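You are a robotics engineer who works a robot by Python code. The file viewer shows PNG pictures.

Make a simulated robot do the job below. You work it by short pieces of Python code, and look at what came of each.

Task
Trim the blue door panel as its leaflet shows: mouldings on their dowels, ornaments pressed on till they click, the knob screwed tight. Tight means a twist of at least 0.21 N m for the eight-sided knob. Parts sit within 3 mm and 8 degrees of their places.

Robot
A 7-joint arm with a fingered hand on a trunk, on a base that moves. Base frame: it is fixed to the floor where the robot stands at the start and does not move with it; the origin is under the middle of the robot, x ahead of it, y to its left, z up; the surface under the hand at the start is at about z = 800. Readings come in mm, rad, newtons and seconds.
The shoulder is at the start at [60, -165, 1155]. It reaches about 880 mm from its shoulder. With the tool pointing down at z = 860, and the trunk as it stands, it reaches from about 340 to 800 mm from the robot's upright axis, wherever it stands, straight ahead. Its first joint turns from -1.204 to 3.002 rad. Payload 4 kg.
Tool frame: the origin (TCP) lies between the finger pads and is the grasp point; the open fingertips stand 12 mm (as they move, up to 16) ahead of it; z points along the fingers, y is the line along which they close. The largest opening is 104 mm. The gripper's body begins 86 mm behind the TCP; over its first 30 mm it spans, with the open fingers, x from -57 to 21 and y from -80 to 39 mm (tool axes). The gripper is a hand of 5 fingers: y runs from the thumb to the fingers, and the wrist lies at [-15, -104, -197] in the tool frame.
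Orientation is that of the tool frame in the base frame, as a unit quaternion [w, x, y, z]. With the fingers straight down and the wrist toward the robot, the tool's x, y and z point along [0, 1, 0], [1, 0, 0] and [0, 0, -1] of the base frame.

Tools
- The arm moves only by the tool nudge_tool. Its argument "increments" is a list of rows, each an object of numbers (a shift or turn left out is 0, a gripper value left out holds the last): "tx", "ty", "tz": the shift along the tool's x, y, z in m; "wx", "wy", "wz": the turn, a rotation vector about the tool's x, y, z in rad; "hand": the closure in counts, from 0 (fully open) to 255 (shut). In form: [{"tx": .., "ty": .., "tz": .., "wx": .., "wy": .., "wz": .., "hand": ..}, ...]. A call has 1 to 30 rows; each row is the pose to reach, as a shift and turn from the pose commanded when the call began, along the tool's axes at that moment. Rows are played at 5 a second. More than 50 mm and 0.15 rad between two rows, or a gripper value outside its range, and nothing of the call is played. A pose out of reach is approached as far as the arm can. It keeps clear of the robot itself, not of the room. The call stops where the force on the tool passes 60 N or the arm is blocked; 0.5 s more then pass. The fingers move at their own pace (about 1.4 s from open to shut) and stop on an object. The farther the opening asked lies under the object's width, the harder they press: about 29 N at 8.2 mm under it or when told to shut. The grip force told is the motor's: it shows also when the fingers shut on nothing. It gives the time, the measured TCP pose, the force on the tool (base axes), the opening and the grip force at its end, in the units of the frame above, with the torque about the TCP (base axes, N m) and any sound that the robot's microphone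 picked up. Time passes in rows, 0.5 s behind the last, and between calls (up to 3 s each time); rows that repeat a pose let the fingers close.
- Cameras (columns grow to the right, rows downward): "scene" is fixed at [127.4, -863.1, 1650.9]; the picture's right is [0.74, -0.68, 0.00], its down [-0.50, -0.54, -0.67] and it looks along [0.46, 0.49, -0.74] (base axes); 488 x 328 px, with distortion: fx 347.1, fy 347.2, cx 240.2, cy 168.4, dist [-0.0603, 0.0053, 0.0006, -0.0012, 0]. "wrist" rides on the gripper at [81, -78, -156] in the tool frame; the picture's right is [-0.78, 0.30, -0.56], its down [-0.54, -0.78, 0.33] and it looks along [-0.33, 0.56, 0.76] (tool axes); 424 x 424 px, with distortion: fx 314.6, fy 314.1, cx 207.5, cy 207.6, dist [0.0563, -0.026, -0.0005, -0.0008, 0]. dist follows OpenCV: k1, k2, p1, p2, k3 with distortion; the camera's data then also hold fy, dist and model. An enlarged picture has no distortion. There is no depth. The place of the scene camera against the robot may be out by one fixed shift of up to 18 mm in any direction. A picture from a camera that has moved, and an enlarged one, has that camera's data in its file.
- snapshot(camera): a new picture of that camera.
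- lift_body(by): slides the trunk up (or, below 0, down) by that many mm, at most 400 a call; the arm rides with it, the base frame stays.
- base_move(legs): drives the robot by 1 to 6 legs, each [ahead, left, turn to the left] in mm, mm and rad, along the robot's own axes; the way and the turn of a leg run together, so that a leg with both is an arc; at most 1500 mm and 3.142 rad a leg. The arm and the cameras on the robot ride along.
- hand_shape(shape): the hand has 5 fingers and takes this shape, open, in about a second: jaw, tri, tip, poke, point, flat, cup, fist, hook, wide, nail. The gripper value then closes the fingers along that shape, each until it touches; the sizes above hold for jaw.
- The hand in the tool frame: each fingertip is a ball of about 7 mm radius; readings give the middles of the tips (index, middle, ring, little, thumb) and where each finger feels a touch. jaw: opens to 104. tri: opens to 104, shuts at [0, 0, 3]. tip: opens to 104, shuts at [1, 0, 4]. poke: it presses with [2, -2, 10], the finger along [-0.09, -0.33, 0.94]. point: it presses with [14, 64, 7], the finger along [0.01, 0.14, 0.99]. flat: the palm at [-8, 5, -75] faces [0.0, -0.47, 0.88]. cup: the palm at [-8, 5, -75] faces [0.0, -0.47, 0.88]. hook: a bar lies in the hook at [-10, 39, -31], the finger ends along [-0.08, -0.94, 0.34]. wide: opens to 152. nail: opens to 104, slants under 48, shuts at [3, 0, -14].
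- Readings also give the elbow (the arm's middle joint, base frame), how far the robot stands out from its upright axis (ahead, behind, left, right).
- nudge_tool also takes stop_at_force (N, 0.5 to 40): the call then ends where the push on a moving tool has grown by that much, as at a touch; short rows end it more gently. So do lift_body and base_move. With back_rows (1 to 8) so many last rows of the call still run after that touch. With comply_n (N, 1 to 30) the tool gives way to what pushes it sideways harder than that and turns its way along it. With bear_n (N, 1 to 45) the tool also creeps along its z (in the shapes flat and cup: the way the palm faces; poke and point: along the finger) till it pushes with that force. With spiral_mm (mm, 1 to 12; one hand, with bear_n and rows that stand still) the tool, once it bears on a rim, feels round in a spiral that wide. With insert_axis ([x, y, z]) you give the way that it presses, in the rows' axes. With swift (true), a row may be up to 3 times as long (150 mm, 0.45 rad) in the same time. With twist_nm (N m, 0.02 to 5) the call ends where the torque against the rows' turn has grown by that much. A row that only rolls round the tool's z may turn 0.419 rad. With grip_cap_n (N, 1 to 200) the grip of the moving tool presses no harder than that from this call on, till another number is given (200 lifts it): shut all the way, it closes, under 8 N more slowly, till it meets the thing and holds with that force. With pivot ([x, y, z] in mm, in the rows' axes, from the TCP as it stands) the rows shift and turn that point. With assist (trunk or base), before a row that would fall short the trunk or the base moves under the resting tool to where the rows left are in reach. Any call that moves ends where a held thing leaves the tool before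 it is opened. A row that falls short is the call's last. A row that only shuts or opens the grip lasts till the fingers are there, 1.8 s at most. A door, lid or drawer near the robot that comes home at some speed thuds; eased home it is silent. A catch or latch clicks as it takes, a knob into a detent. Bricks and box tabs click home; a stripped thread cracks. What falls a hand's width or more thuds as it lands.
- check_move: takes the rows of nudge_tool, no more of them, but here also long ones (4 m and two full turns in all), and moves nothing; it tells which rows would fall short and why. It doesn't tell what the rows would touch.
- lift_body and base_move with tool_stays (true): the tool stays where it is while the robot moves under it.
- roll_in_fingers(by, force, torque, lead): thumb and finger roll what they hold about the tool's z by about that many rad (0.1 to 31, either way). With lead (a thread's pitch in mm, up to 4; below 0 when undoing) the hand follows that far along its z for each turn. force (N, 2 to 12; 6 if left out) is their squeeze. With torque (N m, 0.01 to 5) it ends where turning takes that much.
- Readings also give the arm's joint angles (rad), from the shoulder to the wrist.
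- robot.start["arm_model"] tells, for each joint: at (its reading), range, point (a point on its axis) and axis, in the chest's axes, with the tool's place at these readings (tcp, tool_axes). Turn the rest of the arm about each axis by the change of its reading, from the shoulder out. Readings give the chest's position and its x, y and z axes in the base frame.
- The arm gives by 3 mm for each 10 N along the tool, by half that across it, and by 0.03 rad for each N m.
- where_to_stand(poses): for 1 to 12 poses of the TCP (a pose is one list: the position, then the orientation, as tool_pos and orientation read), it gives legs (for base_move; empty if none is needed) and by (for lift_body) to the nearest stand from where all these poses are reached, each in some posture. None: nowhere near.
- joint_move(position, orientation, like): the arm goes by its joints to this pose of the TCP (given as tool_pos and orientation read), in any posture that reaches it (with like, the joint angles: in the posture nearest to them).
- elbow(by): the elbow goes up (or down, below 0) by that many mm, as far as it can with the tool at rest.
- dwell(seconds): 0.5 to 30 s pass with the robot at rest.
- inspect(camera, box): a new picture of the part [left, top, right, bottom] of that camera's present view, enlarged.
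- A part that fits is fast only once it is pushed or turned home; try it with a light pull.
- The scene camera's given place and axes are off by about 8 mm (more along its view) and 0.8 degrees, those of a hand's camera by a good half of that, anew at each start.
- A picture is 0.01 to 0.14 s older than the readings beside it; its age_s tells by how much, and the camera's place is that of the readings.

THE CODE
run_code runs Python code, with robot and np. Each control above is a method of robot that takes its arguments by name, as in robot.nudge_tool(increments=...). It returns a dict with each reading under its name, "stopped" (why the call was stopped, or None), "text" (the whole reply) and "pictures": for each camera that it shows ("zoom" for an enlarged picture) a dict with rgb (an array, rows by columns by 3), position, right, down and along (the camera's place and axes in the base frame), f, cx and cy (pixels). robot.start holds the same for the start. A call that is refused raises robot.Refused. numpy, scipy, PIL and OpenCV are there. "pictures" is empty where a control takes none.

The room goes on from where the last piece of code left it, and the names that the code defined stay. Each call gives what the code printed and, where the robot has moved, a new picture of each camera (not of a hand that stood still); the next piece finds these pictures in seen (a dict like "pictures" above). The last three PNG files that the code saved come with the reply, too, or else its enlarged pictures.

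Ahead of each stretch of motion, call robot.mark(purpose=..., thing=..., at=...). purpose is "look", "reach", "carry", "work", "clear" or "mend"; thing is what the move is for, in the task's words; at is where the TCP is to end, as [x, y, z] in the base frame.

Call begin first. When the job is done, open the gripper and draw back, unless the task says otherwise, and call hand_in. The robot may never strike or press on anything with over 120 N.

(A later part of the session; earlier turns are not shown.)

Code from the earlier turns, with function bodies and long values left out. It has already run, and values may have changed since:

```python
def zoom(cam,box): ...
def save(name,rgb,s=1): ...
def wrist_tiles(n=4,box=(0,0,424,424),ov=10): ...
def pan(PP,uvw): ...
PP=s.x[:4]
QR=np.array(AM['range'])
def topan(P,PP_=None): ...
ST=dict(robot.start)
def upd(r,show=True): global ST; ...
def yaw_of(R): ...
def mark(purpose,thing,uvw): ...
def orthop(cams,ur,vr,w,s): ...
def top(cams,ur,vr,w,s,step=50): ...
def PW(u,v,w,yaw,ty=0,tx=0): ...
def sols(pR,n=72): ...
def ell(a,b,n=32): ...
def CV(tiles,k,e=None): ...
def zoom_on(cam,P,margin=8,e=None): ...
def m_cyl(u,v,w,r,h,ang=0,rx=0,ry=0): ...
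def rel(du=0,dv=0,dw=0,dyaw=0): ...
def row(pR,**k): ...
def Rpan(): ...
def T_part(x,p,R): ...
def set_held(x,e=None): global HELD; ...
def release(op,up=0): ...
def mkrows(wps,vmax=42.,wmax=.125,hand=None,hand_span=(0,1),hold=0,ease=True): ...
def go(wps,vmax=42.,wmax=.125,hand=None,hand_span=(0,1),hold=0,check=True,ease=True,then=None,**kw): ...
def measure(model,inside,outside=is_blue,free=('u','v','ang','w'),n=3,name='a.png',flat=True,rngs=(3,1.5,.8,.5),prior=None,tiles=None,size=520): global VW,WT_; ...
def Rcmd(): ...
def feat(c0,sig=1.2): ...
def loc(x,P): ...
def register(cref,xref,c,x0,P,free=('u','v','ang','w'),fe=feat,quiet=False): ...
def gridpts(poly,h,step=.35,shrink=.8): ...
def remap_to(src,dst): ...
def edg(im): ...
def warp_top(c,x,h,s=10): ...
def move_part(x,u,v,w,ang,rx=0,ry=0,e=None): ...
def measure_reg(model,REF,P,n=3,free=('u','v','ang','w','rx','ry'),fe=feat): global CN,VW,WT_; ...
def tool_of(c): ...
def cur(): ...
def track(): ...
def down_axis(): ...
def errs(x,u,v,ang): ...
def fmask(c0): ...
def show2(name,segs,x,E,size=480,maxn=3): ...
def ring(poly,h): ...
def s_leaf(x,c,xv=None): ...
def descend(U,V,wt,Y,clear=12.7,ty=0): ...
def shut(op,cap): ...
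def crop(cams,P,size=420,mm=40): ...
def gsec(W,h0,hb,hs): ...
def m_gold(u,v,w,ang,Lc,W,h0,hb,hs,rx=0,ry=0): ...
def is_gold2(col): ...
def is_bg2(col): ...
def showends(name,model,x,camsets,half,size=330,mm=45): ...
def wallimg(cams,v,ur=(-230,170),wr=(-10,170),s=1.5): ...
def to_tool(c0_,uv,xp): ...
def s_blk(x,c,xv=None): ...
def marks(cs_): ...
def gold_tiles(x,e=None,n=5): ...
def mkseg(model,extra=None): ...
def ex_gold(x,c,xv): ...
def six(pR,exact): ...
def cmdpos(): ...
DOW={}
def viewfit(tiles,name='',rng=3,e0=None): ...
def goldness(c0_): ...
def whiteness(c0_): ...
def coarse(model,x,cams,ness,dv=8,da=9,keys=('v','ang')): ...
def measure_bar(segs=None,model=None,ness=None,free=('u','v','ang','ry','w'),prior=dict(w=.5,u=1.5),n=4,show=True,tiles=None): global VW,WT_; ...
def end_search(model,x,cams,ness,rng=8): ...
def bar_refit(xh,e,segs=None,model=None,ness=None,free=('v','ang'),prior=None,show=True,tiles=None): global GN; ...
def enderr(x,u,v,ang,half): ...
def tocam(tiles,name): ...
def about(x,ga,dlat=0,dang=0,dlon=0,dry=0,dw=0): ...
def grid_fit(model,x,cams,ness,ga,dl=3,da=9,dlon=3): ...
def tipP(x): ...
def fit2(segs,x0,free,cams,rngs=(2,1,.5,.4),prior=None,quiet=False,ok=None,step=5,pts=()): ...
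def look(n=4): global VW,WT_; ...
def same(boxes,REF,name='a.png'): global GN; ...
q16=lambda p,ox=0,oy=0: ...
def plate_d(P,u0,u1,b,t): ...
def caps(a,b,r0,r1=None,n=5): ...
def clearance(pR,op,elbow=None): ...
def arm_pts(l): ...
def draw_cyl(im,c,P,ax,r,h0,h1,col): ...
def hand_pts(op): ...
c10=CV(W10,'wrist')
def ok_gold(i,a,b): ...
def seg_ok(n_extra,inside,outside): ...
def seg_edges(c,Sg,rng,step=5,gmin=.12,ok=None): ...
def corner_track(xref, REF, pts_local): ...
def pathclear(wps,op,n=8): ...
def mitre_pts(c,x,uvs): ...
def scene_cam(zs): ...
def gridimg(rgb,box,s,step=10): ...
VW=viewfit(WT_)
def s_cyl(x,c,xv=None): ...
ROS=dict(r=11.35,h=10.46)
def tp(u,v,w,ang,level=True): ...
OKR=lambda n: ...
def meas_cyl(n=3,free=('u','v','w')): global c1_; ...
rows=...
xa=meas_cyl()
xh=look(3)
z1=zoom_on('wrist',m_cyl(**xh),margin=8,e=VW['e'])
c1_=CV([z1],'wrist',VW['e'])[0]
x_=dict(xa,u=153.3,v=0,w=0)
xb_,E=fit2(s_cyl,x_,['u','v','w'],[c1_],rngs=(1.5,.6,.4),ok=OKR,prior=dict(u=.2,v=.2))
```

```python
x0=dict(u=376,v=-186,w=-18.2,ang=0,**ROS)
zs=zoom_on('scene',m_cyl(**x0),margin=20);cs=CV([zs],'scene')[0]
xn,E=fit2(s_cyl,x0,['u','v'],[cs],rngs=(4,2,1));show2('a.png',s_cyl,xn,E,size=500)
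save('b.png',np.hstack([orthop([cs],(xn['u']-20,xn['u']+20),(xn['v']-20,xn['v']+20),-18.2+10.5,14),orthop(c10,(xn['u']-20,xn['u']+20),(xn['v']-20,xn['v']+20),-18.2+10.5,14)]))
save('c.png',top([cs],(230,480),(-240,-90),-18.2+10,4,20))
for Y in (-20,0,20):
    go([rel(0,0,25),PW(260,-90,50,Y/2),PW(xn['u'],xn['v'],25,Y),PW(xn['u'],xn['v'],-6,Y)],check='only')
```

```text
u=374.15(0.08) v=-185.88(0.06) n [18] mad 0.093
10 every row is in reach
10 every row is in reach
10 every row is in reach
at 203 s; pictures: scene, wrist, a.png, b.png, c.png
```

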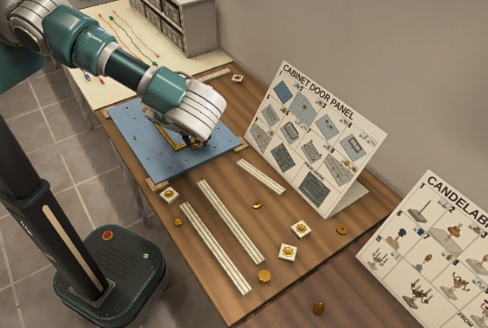

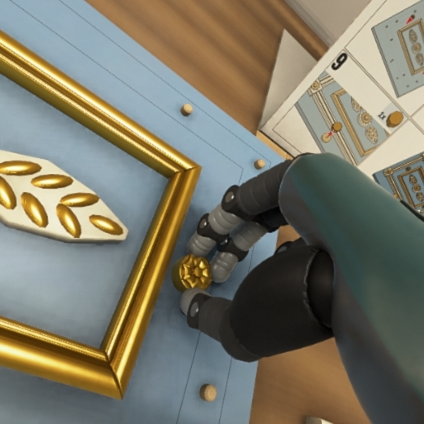

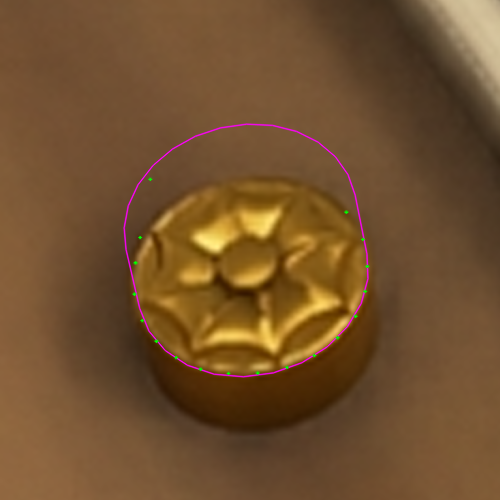

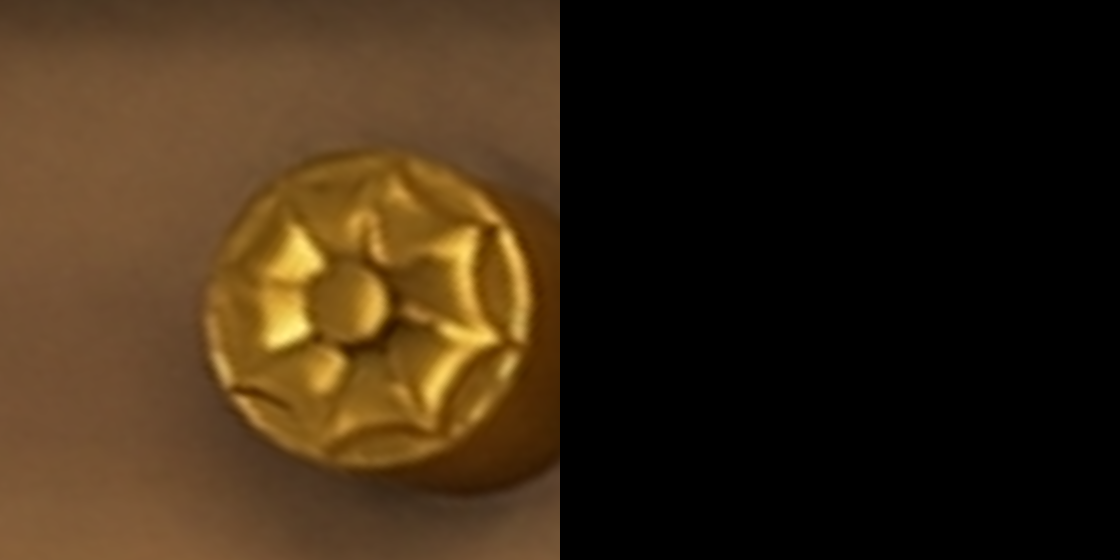

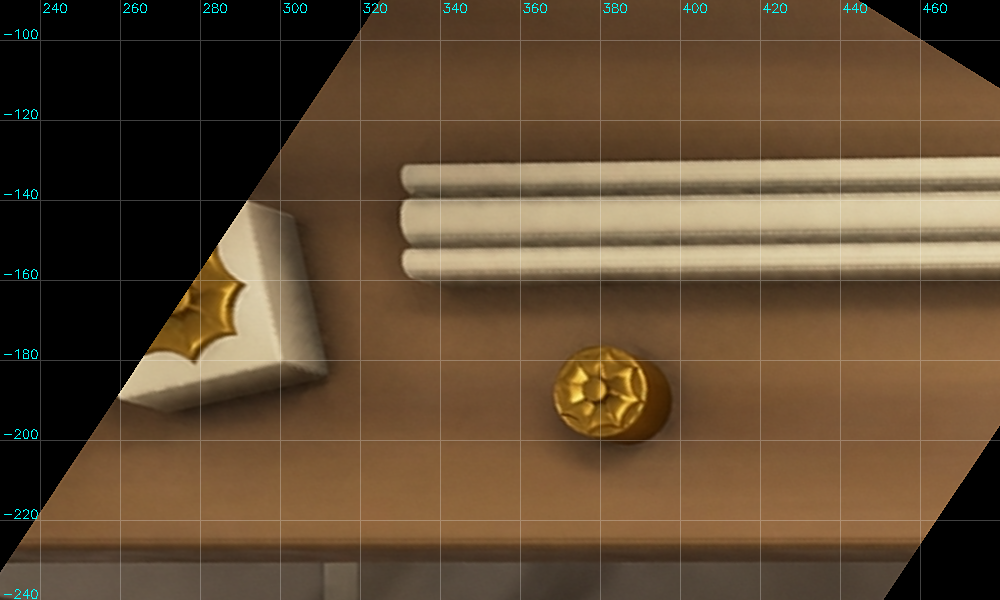

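```python
XN=dict(u=380.3,v=-188,w=-18.2,ang=-13.5,**ROS);Y=76.5
wps=[rel(0,0,10),PW(165,-3,40,0),PW(280,-85,52,38),PW(XN['u'],XN['v'],22,Y)]
go(wps+[PW(XN['u'],XN['v'],-6,Y)],check='only')
for q,e_ in sols(PW(XN['u'],XN['v'],-6,Y))[::3]: print(q.round(2),e_.round())
print(ST['joint angles'])
```

```text
14 every row is in reach
[-1.12  0.48  0.63  1.67  1.77 -1.02 -1.87] [ 443. -452.  383.]
[-1.08  0.43  0.67  1.67 -1.43  1.09  1.28] [ 431. -459.  368.]
[-0.99  0.34  0.76  1.67  1.59 -1.22 -1.85] [ 404. -470.  340.]
[-0.95  0.29  0.8   1.67 -1.61  1.29  1.29] [ 390. -473.  326.]
[-0.85  0.21  0.9   1.67  1.43 -1.42 -1.86] [ 361. -473.  298.]
[-0.8   0.17  0.95  1.67 -1.77  1.49  1.27] [ 346. -471.  285.]
[-0.69  0.1   1.06  1.67  1.26 -1.61 -1.91] [ 316. -461.  259.]
[-0.63  0.07  1.11  1.67 -1.94  1.68  1.21] [ 301. -454.  248.]
[-0.52  0.02  1.23  1.67  1.08 -1.8  -1.99] [ 272. -435.  227.]
[-0.46  0.    1.29  1.67 -2.13  1.86  1.12] [ 259. -423.  218.]
[-0.34 -0.02  1.41  1.67  0.87 -1.96 -2.1 ] [ 233. -396.  203.]
[ 0.68  0.37  2.42  1.67  2.31  1.99 -0.22] [200. -78. 274.]
[ 0.77  0.47  2.51  1.67 -0.98 -1.89  2.84] [220. -55. 300.]
[ 0.81  0.52  2.55  1.67  2.1   1.83 -0.34] [231. -46. 314.]
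[0.23, 1.222, -1.237, 2.07, -0.056, -1.161, 1.957]
at 203 s; pictures: scene, wrist
```

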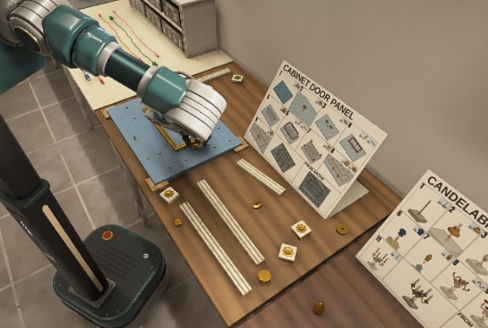

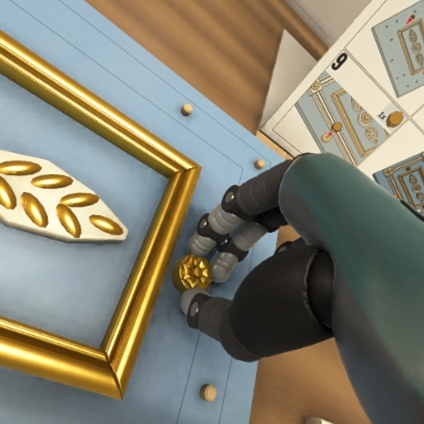

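```python
print(robot.check_move(increments=mkrows(wps+[PW(XN['u'],XN['v'],-6,Y)]))['text'])
print(QR)
for Y_ in (76.5,31.5,-13.5,-58.5):
    print(Y_)
    for q,e_ in sols(PW(XN['u'],XN['v'],-6,Y_),36):
        if q[5]<0 and e_[2]>200: print('  ',q.round(2),e_.round())
```

```text
every row is in reach
fingertips at the last pose, as now bent (base frame): [[370.0, -348.0, 808.0], [384.0, -361.0, 809.0], [395.0, -377.0, 877.0], [405.0, -384.0, 882.0], [367.0, -380.0, 809.0]]
[[-1.152  2.967]
 [-0.401  2.566]
 [-2.566  2.566]
 [ 0.035  2.513]
 [-2.862  2.862]
 [-2.007  2.007]
 [-3.002  3.002]]
76.5
   [-1.12  0.48  0.63  1.67  1.77 -1.02 -1.87] [ 443. -452.  383.]
   [-1.04  0.38  0.71  1.67  1.65 -1.15 -1.85] [ 418. -466.  354.]
   [-0.95  0.29  0.8   1.67  1.54 -1.29 -1.85] [ 390. -473.  326.]
   [-0.85  0.21  0.9   1.67  1.43 -1.42 -1.86] [ 361. -473.  298.]
   [-0.74  0.14  1.    1.67  1.31 -1.55 -1.89] [ 331. -467.  272.]
   [-0.63  0.07  1.11  1.67  1.2  -1.68 -1.93] [ 301. -454.  248.]
   [-0.52  0.02  1.23  1.67  1.08 -1.8  -1.99] [ 272. -435.  227.]
   [-0.4  -0.01  1.35  1.67  0.94 -1.91 -2.06] [ 246. -410.  210.]
   [ 0.73  0.42  2.47  1.67 -0.91 -1.94  2.88] [209. -66. 287.]
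   [ 0.81  0.52  2.55  1.67 -1.04 -1.83  2.8 ] [231. -46. 314.]
31.5
   [-1.1   0.15  0.72  1.82  1.54 -0.71 -1.27] [ 367. -530.  360.]
   [-1.    0.05  0.83  1.82  1.45 -0.85 -1.29] [ 334. -534.  332.]
   [-0.9  -0.03  0.94  1.82  1.37 -0.99 -1.32] [ 300. -530.  305.]
   [-0.79 -0.11  1.06  1.82  1.29 -1.13 -1.35] [ 267. -520.  279.]
   [-0.67 -0.16  1.19  1.82  1.2  -1.26 -1.4 ] [ 236. -502.  254.]
   [-0.54 -0.21  1.32  1.82  1.11 -1.39 -1.46] [ 207. -477.  233.]
   [-0.4  -0.23  1.46  1.82  1.02 -1.52 -1.53] [ 182. -447.  216.]
   [-0.26 -0.23  1.61  1.82  0.92 -1.64 -1.61] [ 161. -412.  202.]
   [-0.84  1.51 -1.    1.82 -1.4  -0.93  2.74] [ 476. -161.  492.]
   [ 2.3   1.63  2.14  1.82 -1.4  -0.93  2.74] [ 476. -161.  492.]
-13.5
   [-1.15  0.05  0.56  2.    0.37 -0.4   0.38] [ 342. -557.  371.]
   [-1.07 -0.07  0.66  2.    0.57 -0.47  0.06] [ 302. -565.  348.]
   [-0.97 -0.17  0.78  2.    0.7  -0.56 -0.19] [ 262. -564.  324.]
   [-0.86 -0.27  0.9   2.    0.77 -0.66 -0.38] [ 223. -556.  300.]
   [-0.74 -0.35  1.04  2.    0.81 -0.77 -0.55] [ 185. -540.  278.]
   [ 0.17 -0.38  2.03  2.    0.63 -1.39 -1.3 ] [  51. -321.  206.]
   [ 0.3  -0.31  2.17  2.    0.56 -1.48 -1.43] [  51. -274.  208.]
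   [ 0.41 -0.22  2.3   2.    0.48 -1.55 -1.56] [  57. -229.  213.]
   [ 0.52 -0.12  2.42  2.    0.39 -1.62 -1.69] [  70. -185.  223.]
   [ 0.6  -0.01  2.53  2.    0.29 -1.67 -1.84] [  90. -145.  236.]
   [ 0.03  1.44 -1.88  2.   -0.72 -1.24  2.9 ] [ 465. -147.  461.]
   [-0.93  1.4  -0.83  2.   -0.76 -1.14  2.78] [ 485. -187.  472.]
   [ 2.21  1.74  2.31  2.   -0.76 -1.14  2.78] [ 485. -187.  472.]
-58.5
   [-1.15  0.38  0.23  2.11 -0.3  -1.11  1.91] [ 420. -486.  379.]
   [-1.11  0.24  0.31  2.11 -0.3  -1.06  1.74] [ 384. -514.  361.]
   [-1.06  0.1   0.4   2.11 -0.29 -1.02  1.57] [ 345. -534.  343.]
   [-0.99 -0.03  0.49  2.11 -0.27 -0.97  1.39] [ 302. -547.  324.]
   [-0.92 -0.16  0.59  2.11 -0.24 -0.93  1.21] [ 258. -552.  306.]
   [-0.82 -0.28  0.7   2.11 -0.2  -0.9   1.02] [ 213. -548.  290.]
   [-0.72 -0.38  0.83  2.11 -0.16 -0.87  0.82] [ 169. -536.  274.]
   [ 0.66 -0.33  2.38  2.11  0.28 -1.   -0.98] [  -7. -187.  260.]
   [ 0.76 -0.22  2.5   2.11  0.3  -1.04 -1.16] [  10. -144.  272.]
   [ 0.73  1.31 -2.46  2.11 -0.01 -1.37 -2.93] [ 428. -100.  440.]
   [-0.98  1.25 -0.5   2.11 -0.15 -1.33  2.88] [ 492. -228.  446.]
   [-1.13  1.11 -0.27  2.11 -0.19 -1.3   2.72] [ 499. -275.  441.]
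at 203 s; pictures: scene, wrist
```

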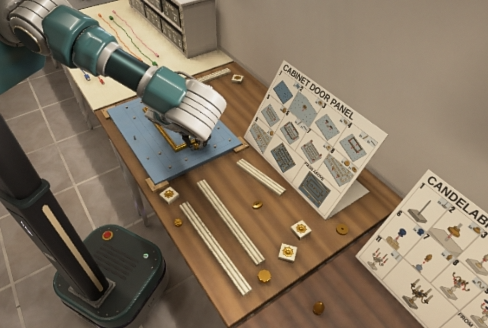

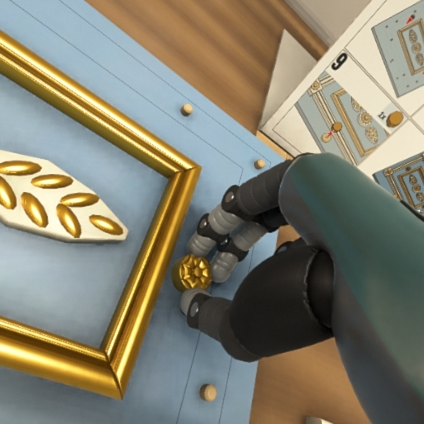

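```python
Y=-64
wps=[rel(0,0,10),PW(168,-3,40,-6),PW(290,-80,52,-35),PW(XN['u'],XN['v'],22,Y)]
go(wps+[PW(XN['u'],XN['v'],-6,Y)],check='only')
mark('clear','small gold rosette',[160,0,30])
release(32)
mark('reach','small gold rosette',[XN['u'],XN['v'],-6])
wps[0]=rel(0,0,10)
go(wps,hold=1);print(ST['joint angles'],topan(np.array(ST['elbow'])),ST['fingertips'])
z1=zoom_on('wrist',m_cyl(**XN),margin=15);c1_=CV([z1],'wrist')[0]
xa,E=fit2(s_cyl,XN,['u','v','w'],[c1_],rngs=(3,1.5,.8,.5),prior=dict(w=.1));show2('a.png',s_cyl,xa,E,size=500)
save('b.png',top(CV(wrist_tiles(3),'wrist'),(340,430),(-215,-140),-18.2,10,10))
```

```text
12 every row is in reach
t=204.6 pan [158.25   1.35  15.2 ] yaw -3.42 tilt [-0.49 -0.19] F [-0.4, -0.7, 0.0] T [0.0, 0.0, -0.01] w 30.8 g 0.1 stop: None
   > mean force: [-0.1, -0.51, -0.87]
   > joints allow a turn about the tool's z of: [1.745, -1.222]
t=208.9 pan [ 378.17 -188.45   22.1 ] yaw -63.93 tilt [0.03 0.13] F [-0.3, 0.3, 0.3] T [0.01, 0.0, 0.01] w 30.8 g 0.0 stop: None
   > joints allow a turn about the tool's z of: [1.571, -3.316]
[-1.011, 1.347, -0.489, 2.203, -0.044, -1.395, 2.997] [ 488.024 -200.997  465.783] [[9.1, 23.2, 4.3], [-8.9, 23.2, 3.8], [-25.2, -6.5, -56.5], [-36.3, -7.7, -62.3], [0.0, -23.9, 2.6]]
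u=379.48(0.06) v=-187.99(0.04) w=-18.17(0.10) n [120] mad 0.081
at 209 s; pictures: scene, wrist, a.png, b.png
```

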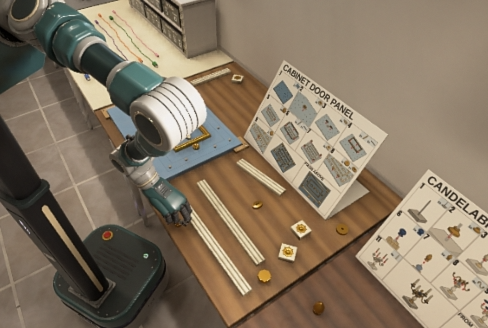

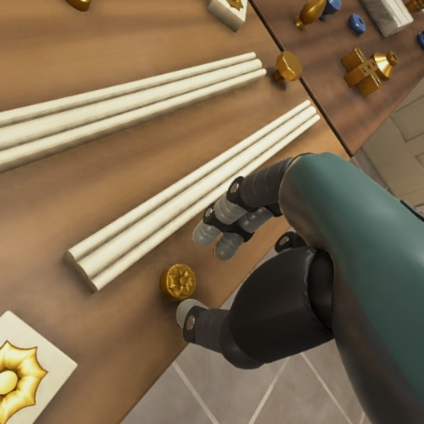

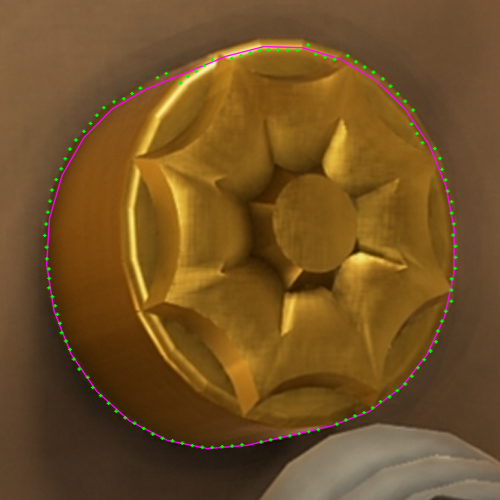

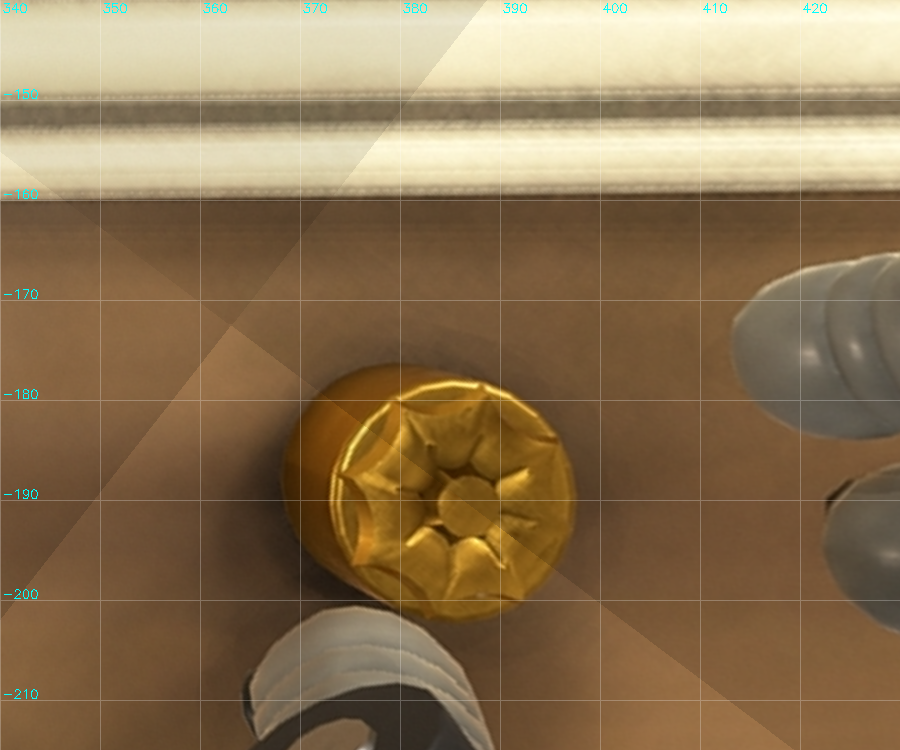

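```python
XN.update(u=379.2,v=-187.9)
go([PW(375.9,-188.4,6,Y),PW(375.9,-188.4,-1,Y),PW(375.9,-188.4,-5.6,Y)],vmax=7,check=False,stop_at_force=2.5,hold=1)
p,R=cur();print(topan(p+np.array(ST['fingertips'])@R.T).round(1),ST['joint angles'])
z1=zoom_on('wrist',m_cyl(**XN),margin=12);c1_=CV([z1],'wrist')[0]
xa,E=fit2(s_cyl,XN,['u','v','w'],[c1_],rngs=(2,1,.6,.4));show2('a.png',s_cyl,xa,E,size=500)
print((R.T@(pan(PP,[xa['u'],xa['v'],xa['w']])-p)).round(2))
```

```text
t=210.7 pan [ 375.72 -188.25   -4.93] yaw -63.77 tilt [0.02 0.03] F [-0.1, 0.7, 0.9] T [-0.02, -0.01, 0.0] w 30.8 g 0.1 stop: None
   > joints allow a turn about the tool's z of: [1.571, -2.967]
[[ 392.5 -169.8   -9.2]
 [ 400.5 -186.    -8.7]
 [ 381.  -213.8   51.6]
 [ 384.8 -224.2   57.4]
 [ 354.3 -198.8   -7.5]] [-0.935, 1.234, -0.511, 2.119, -0.073, -1.377, 2.906]
u=377.92(0.13) v=-186.83(0.06) w=-15.66(0.19) n [134] mad 0.029
[ 0.29  2.6  10.73]
at 211 s; pictures: scene, wrist, a.png
```

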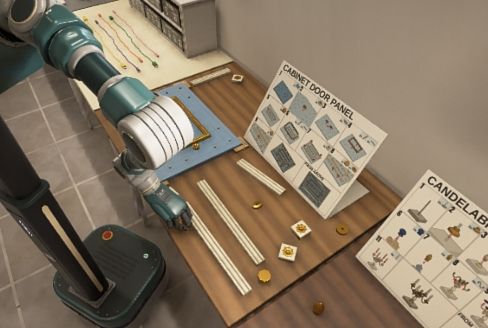

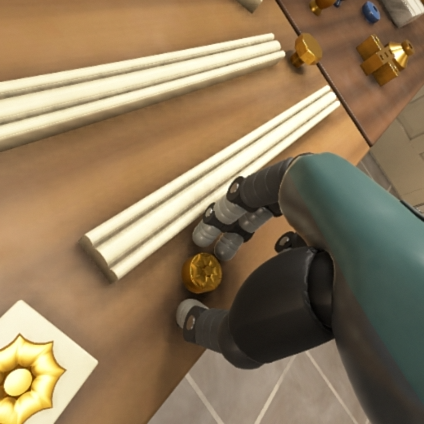

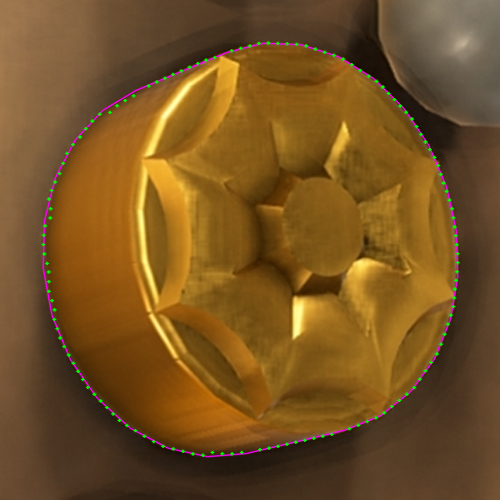

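```python
shut(10,12);print(ST['fingertips'])
p,R=cur();x0=T_part(XN,p+R@np.array([0,.5,12.]),Rpan());x0.update(rx=0,ry=0,ang=-13.5)
z1=zoom_on('wrist',m_cyl(**x0),margin=10);c1_=CV([z1],'wrist')[0]
def nofinger(n): return lambda i,a,b: min(a[0]-a[2],b[0]-b[2])>25
xa,E=fit2(s_cyl,x0,['u','v','w'],[c1_],rngs=(3,1.5,.8,.5),ok=nofinger);show2('a.png',s_cyl,xa,E,size=600)
print((R.T@(pan(PP,[xa['u'],xa['v'],xa['w']])-p)).round(2))
```

```text
t=212.2 pan [ 375.74 -188.1    -4.71] yaw -63.76 tilt [0.03 0.05] F [-0.5, -0.1, 0.3] T [-0.01, 0.0, 0.06] w 18.0 g 8.5 stop: None
   > mean force: [-0.01, -0.06, 0.05]
   > touch: [[6.4, 11.3, 4.6], [-6.4, 11.4, 3.5], -, -, [-0.2, -10.2, 3.0]]
   > joints allow a turn about the tool's z of: [1.571, -2.967]
[[9.0, 15.0, 4.7], [-9.5, 15.1, 2.5], [-24.7, -6.6, -61.7], [-35.9, -8.2, -68.9], [0.0, -16.2, 1.9]]
u=376.80(0.16) v=-186.90(0.07) w=-15.21(0.25) n [103] mad 0.071
[ 0.6   1.48 10.5 ]
at 212 s; pictures: scene, wrist, a.png
```

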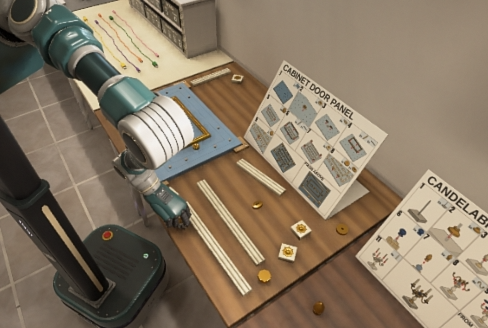

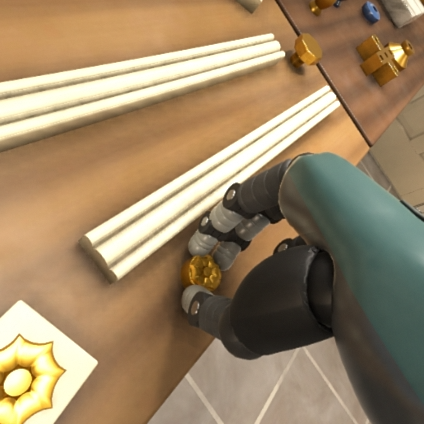

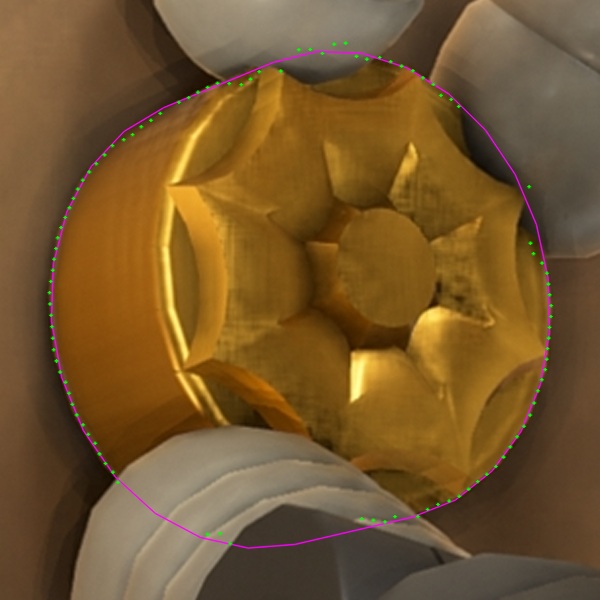

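```python
x0=T_part(XN,p+R@np.array([0.1,1.9,11.5]),Rpan());x0.update(rx=0,ry=0,ang=-13.5);set_held(x0)
wps=[rel(0,0,14),PW(350,-165,36,-58),PW(150,-35,56,-28),PW(-110,0,50,-4),tp(-153.3,0,17,48.5)]
print(yaw_of(wps[-1][1]));go(wps,check='only')
mark('carry','small gold rosette',[-153.3,-2,12])
go(wps,hold=1);print(ST['joint angles'],topan(np.array(ST['elbow'])))
xa=meas_cyl();track()
zs=zoom_on('scene',m_cyl(**xa),margin=25);save('b.png',zs['rgb'],2)
```

```text
in hand [ 0.1  1.9 11.5] [  -0.05    0.02 -129.74]
-1.7619790340815484
17 every row is in reach
t=216.9 pan [-157.22   -1.36   28.41] yaw -1.69 tilt [0.12 0.08] F [-0.7, -0.7, 0.1] T [-0.01, 0.02, 0.0] w 15.8 g 8.3 stop: None
   > touch: [[6.2, 9.9, 3.2], [-7.5, 10.2, 4.1], -, -, [0.3, -10.1, 3.3]]
   > joints allow a turn about the tool's z of: [1.047, -4.363]
[0.384, 0.284, -0.981, 1.656, -0.173, -1.583, 1.473] [ 172.748 -150.38   222.883]
view: lines 175 mad 0.038 dowels 3 mad 0.117 e [-0.1  0.9  1.5  2.6  2.9  2.7] sd tcp [0.06 0.13 0.18]
{'u': -156.26, 'v': 1.25, 'w': 15.7, 'ang': 48.48, 'rx': 0.25, 'ry': -0.17}
u=-156.43(0.24) v=0.68(0.22) w=15.69(0.40) n [6] mad 0.019
true-cmd [-2.72  0.95 -1.88] [ 5.2  1.8 -0.3]
at 217 s; pictures: scene, wrist, a.png, b.png
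```

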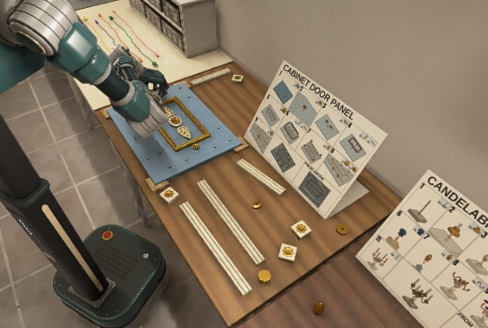

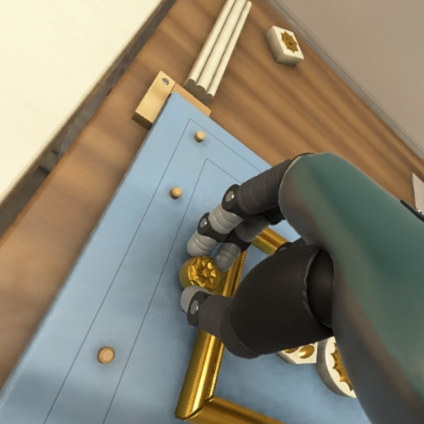

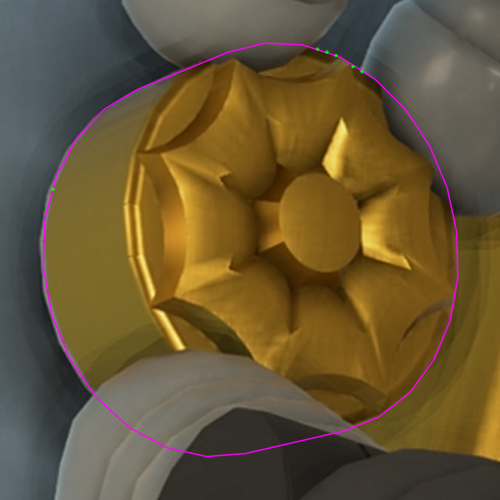

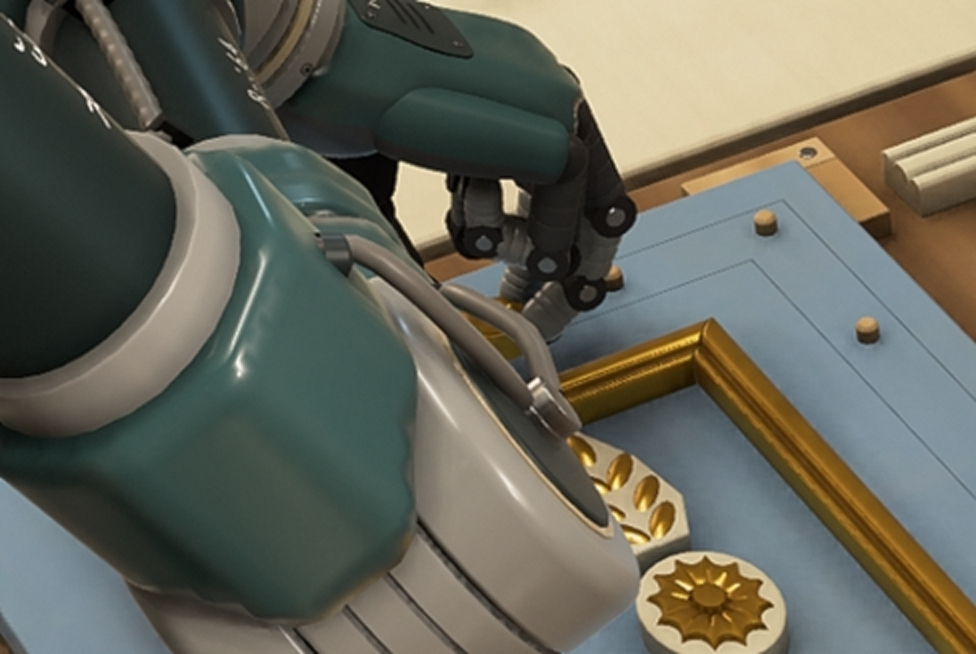

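```python
def gb(n):
    def f(i,a,b):
        ga=a[0]-a[2]>12;gb_=b[0]-b[2]>12;ba=a[2]-a[0]>3;bb=b[2]-b[0]>3
        return (ga and bb) or (gb_ and ba) or (i>=n-16 and ga and gb_)
    return f
def s_ros(x,c,xv=None): return np.concatenate([s_cyl(x,c,xv),loc(x,ring(ell(2.87,2.87,16),13.05))])
xb_,E=fit2(s_ros,xa,['u','v','w'],[c1_],rngs=(.7,.4,.3),ok=gb,prior=dict(w=.4),step=4);show2('a.png',s_ros,xb_,E,size=600)
xb2,E=fit2(s_ros,xa,['u','v','w','rx','ry'],[c1_],rngs=(.7,.4,.3),ok=gb,prior=dict(w=.4),step=4)
set_held(xb_,VW['e'])
```

```text
u=-156.54(0.15) v=0.78(0.16) w=15.46(0.32) n [83] mad 0.059
u=-156.54(0.14) v=0.51(0.17) w=15.80(0.33) rx=-1.49(0.33) ry=-0.44(0.45) n [85] mad 0.021
in hand [ 0.37  1.42 11.74] [  -0.05    0.02 -129.74]
at 217 s; pictures: a.png
```

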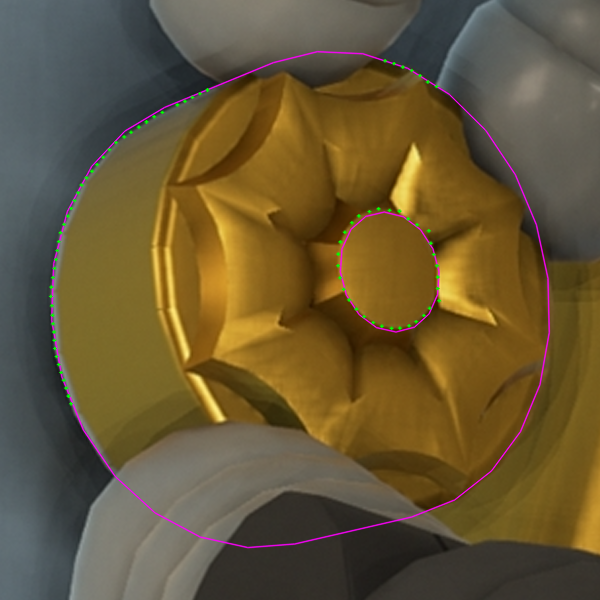

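```python
print(ST['fingertips'])
def rowc(pR,**k):
    y=six(pR,True);return dict(tx=float(y[0]/1e3),ty=float(y[1]/1e3),tz=float(y[2]/1e3),wx=float(y[3]),wy=float(y[4]),wz=float(y[5]),**k)
def goc(wps,**k): return upd(robot.nudge_tool(increments=[rowc(w) for w in wps],**k))
DOW.pop('ros-1',None)
xb_=dict(xb_,v=.65);set_held(xb_,VW['e'])
T1=tp(-153.6,0,12.5,49.5);T2=tp(-153.5,0,8.5,49.5);print(topan(cmdpos()),topan(T2[0]),yaw_of(T2[1]))
goc([T1,T2,T2],stop_at_force=3)
def meas_ros():
    global c1_
    xh=look(3)
    z1=zoom_on('wrist',m_cyl(**xh),margin=8,e=VW['e']);c1_=CV([z1],'wrist',VW['e'])[0]
    x,E=fit2(s_ros,xh,['u','v','w','rx','ry'],[c1_],rngs=(.7,.4,.3),ok=gb,prior=dict(w=.25,rx=1,ry=1),step=4);show2('a.png',s_ros,x,E,size=500);track();return x
xa=meas_ros()
```

```text
[[8.5, 13.4, 4.2], [-9.0, 15.4, 4.6], [-24.9, -4.8, -66.2], [-36.7, -5.0, -71.3], [-0.4, -16.1, 3.6]]
in hand [ 0.37  1.29 11.73] [  -0.05    0.02 -129.74]
[-153.478   -1.674   29.063] [-153.152   -1.299   20.235] -0.7619790340815484
t=217.8 pan [-155.85   -1.8    20.7 ] yaw -0.82 tilt [-0.02  0.  ] F [0.4, 0.3, -0.2] T [0.01, -0.02, 0.0] w 15.8 g 8.6 stop: None
   > touch: [[5.9, 10.6, 4.6], [-7.3, 8.9, 3.9], -, -, [-0.1, -10.0, 2.6]]
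   > joints allow a turn about the tool's z of: [1.222, -4.363]
view: lines 172 mad 0.040 dowels 3 mad 0.113 e [-0.4  1.3  2.   3.3  1.1  1.3] sd tcp [0.05 0.13 0.17]
{'u': -155.31, 'v': 0.12, 'w': 7.02, 'ang': 49.47, 'rx': 0.1, 'ry': -0.12}
u=-155.23(0.10) v=0.08(0.12) w=7.15(0.22) rx=-1.31(0.32) ry=-0.22(0.43) n [94] mad 0.029
true-cmd [-2.02  0.21 -1.31] [ 4.3  0.5 -0.4]
at 218 s; pictures: scene, wrist, a.png
```

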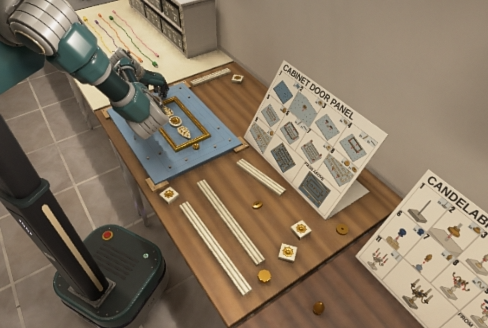

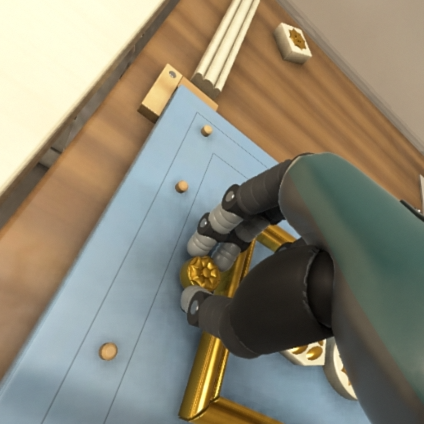

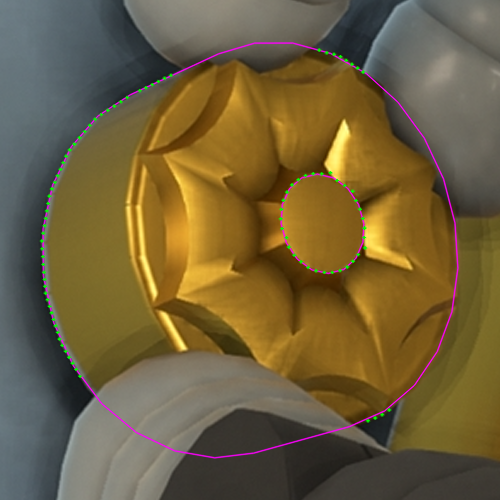

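```python
set_held(xa,VW['e'])
d=(1.8,-.1)
rows=[row(rel(*d,0)),row(rel(*d,0)),row(rel(*d,-1.5)),row(rel(*d,-3)),row(rel(*d,-4.5)),row(rel(*d,-6)),row(rel(*d,-7.8))]
upd(robot.nudge_tool(increments=rows,stop_at_force=6))
xa=meas_ros()
```

```text
in hand [ 0.28  1.26 11.61] [  -1.47   -0.08 -129.74]
t=219.7 pan [-152.27   -0.43   12.8 ] yaw -0.75 tilt [0.1  0.13] F [-0.1, 3.0, 2.7] T [0.01, -0.03, 0.02] w 17.8 g 11.7 stop: None
   > touch: [[5.2, 10.5, 4.1], [-6.6, 10.4, 3.0], -, -, [-1.7, -11.0, 3.7]]
   > joints allow a turn about the tool's z of: [1.222, -4.363]
view: lines 175 mad 0.026 dowels 3 mad 0.131 e [-1.2  1.1  0.4  2.3  0.9  1.7] sd tcp [0.05 0.14 0.17]
{'u': -152.89, 'v': 0.34, 'w': -0.02, 'ang': 49.5, 'rx': -1.16, 'ry': -0.2}
u=-152.73(0.11) v=0.39(0.13) w=0.29(0.24) rx=0.39(0.36) ry=0.82(0.50) n [97] mad 0.063
true-cmd [-1.3   0.51 -0.41] [ 5.8  2.7 -0.1]
at 220 s; pictures: scene, wrist, a.png
```

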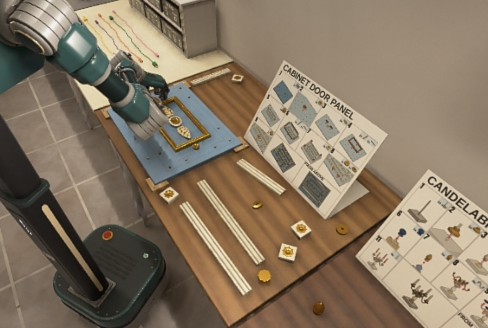

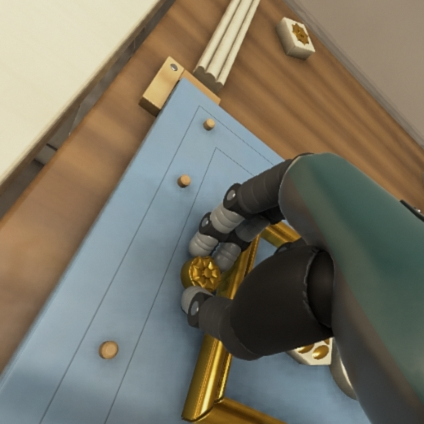

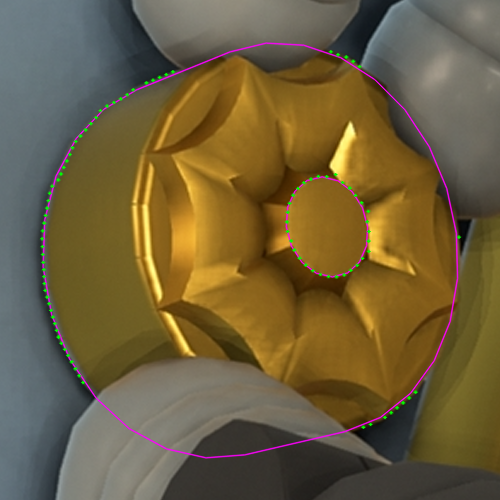

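```python
mark('work','small gold rosette',[-153.3,-1,11])
rows=[row(rel(-.7,0,-.6)),row(rel(-.7,0,-1.2)),row(rel(-.7,0,-1.8)),row(rel(-.7,0,-1.8))]
upd(robot.nudge_tool(increments=rows,stop_at_force=10))
xa=meas_ros()
```

```text
t=220.7 pan [-154.63   -1.94   12.19] yaw -0.87 tilt [0.13 0.08] F [-0.7, 1.6, 4.1] T [0.01, 0.0, 0.0] w 16.5 g 11.6 stop: None
   > touch: [[5.8, 9.7, 4.5], [-6.8, 10.1, 3.5], -, -, [-1.4, -10.9, 3.2]]
   > joints allow a turn about the tool's z of: [1.396, -4.363]
   > heard: snap
view: lines 175 mad 0.041 dowels 3 mad 0.121 e [0.  1.2 2.  4.1 1.5 1.2] sd tcp [0.05 0.13 0.16]
{'u': -153.75, 'v': 0.33, 'w': -1.04, 'ang': 49.44, 'rx': -1.13, 'ry': -0.22}
u=-153.36(0.11) v=0.36(0.13) w=-0.57(0.23) rx=0.31(0.35) ry=-0.33(0.47) n [116] mad 0.062
true-cmd [-1.43  0.48  0.67] [ 6.4  2.3 -1.1]
at 221 s; pictures: scene, wrist, a.png
```

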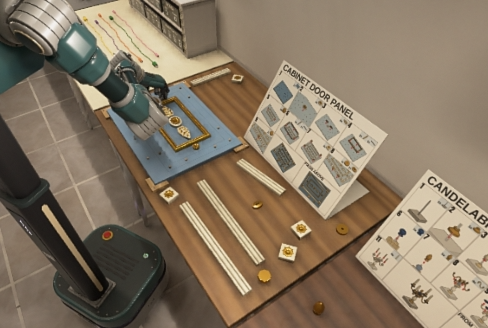

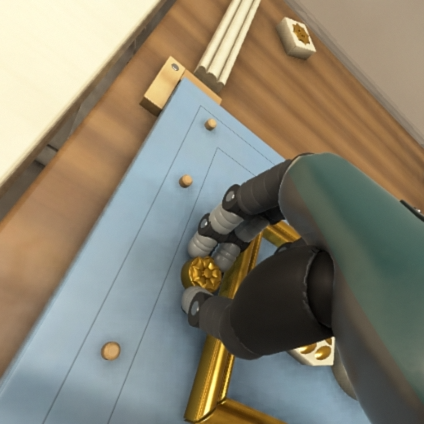

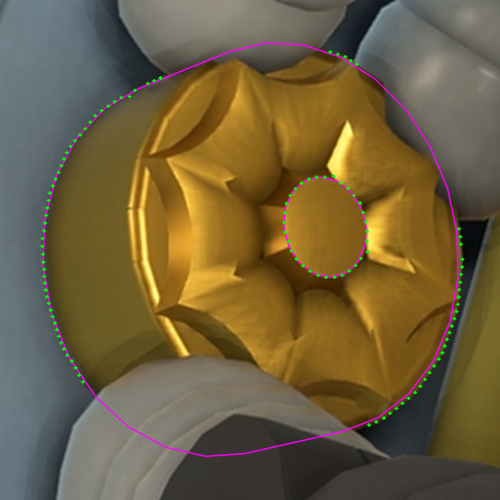

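```python
upd(robot.nudge_tool(increments=[row(rel(0,0,1.6)),row(rel(0,0,3.2)),row(rel(0,0,3.2)),row(rel(0,0,3.2))],stop_at_force=9))
xa=meas_ros()
c14=CV(wrist_tiles(4),'wrist',VW['e'])
zs=zoom('scene',[180,55,261,110]);cs=CV([zs],'scene')
save('b.png',np.hstack([top(c14,(-240,-140),(130,390),-8,3.6,20),top(cs,(-240,-140),(130,390),-8,3.6,20)]))
save('c.png',zoom('wrist',[170,30,250,110])['rgb'],2)
```

```text
t=221.9 pan [-153.07   -2.07   12.61] yaw -0.75 tilt [0.07 0.03] F [1.2, 0.9, 0.5] T [-0.01, -0.01, -0.01] w 17.1 g 8.8 stop: None
   > mean force: [0.35, 1.76, -0.21]
   > touch: [[6.2, 9.8, 3.6], [-5.8, 9.9, 3.3], -, -, [-1.6, -10.9, 3.5]]
   > joints allow a turn about the tool's z of: [1.222, -4.363]
view: lines 175 mad 0.033 dowels 3 mad 0.119 e [-0.8  0.4  1.3  2.9  2.   2.5] sd tcp [0.05 0.13 0.16]
{'u': -153.41, 'v': 0.0, 'w': -0.35, 'ang': 49.46, 'rx': -1.22, 'ry': -0.21}
u=-153.62(0.10) v=0.03(0.12) w=0.19(0.19) rx=0.02(0.35) ry=-0.91(0.38) n [121] mad 0.048
true-cmd [-1.4   0.05 -1.66] [ 5.2  1.1 -0.8]
at 222 s; pictures: scene, wrist, a.png, b.png, c.png
```

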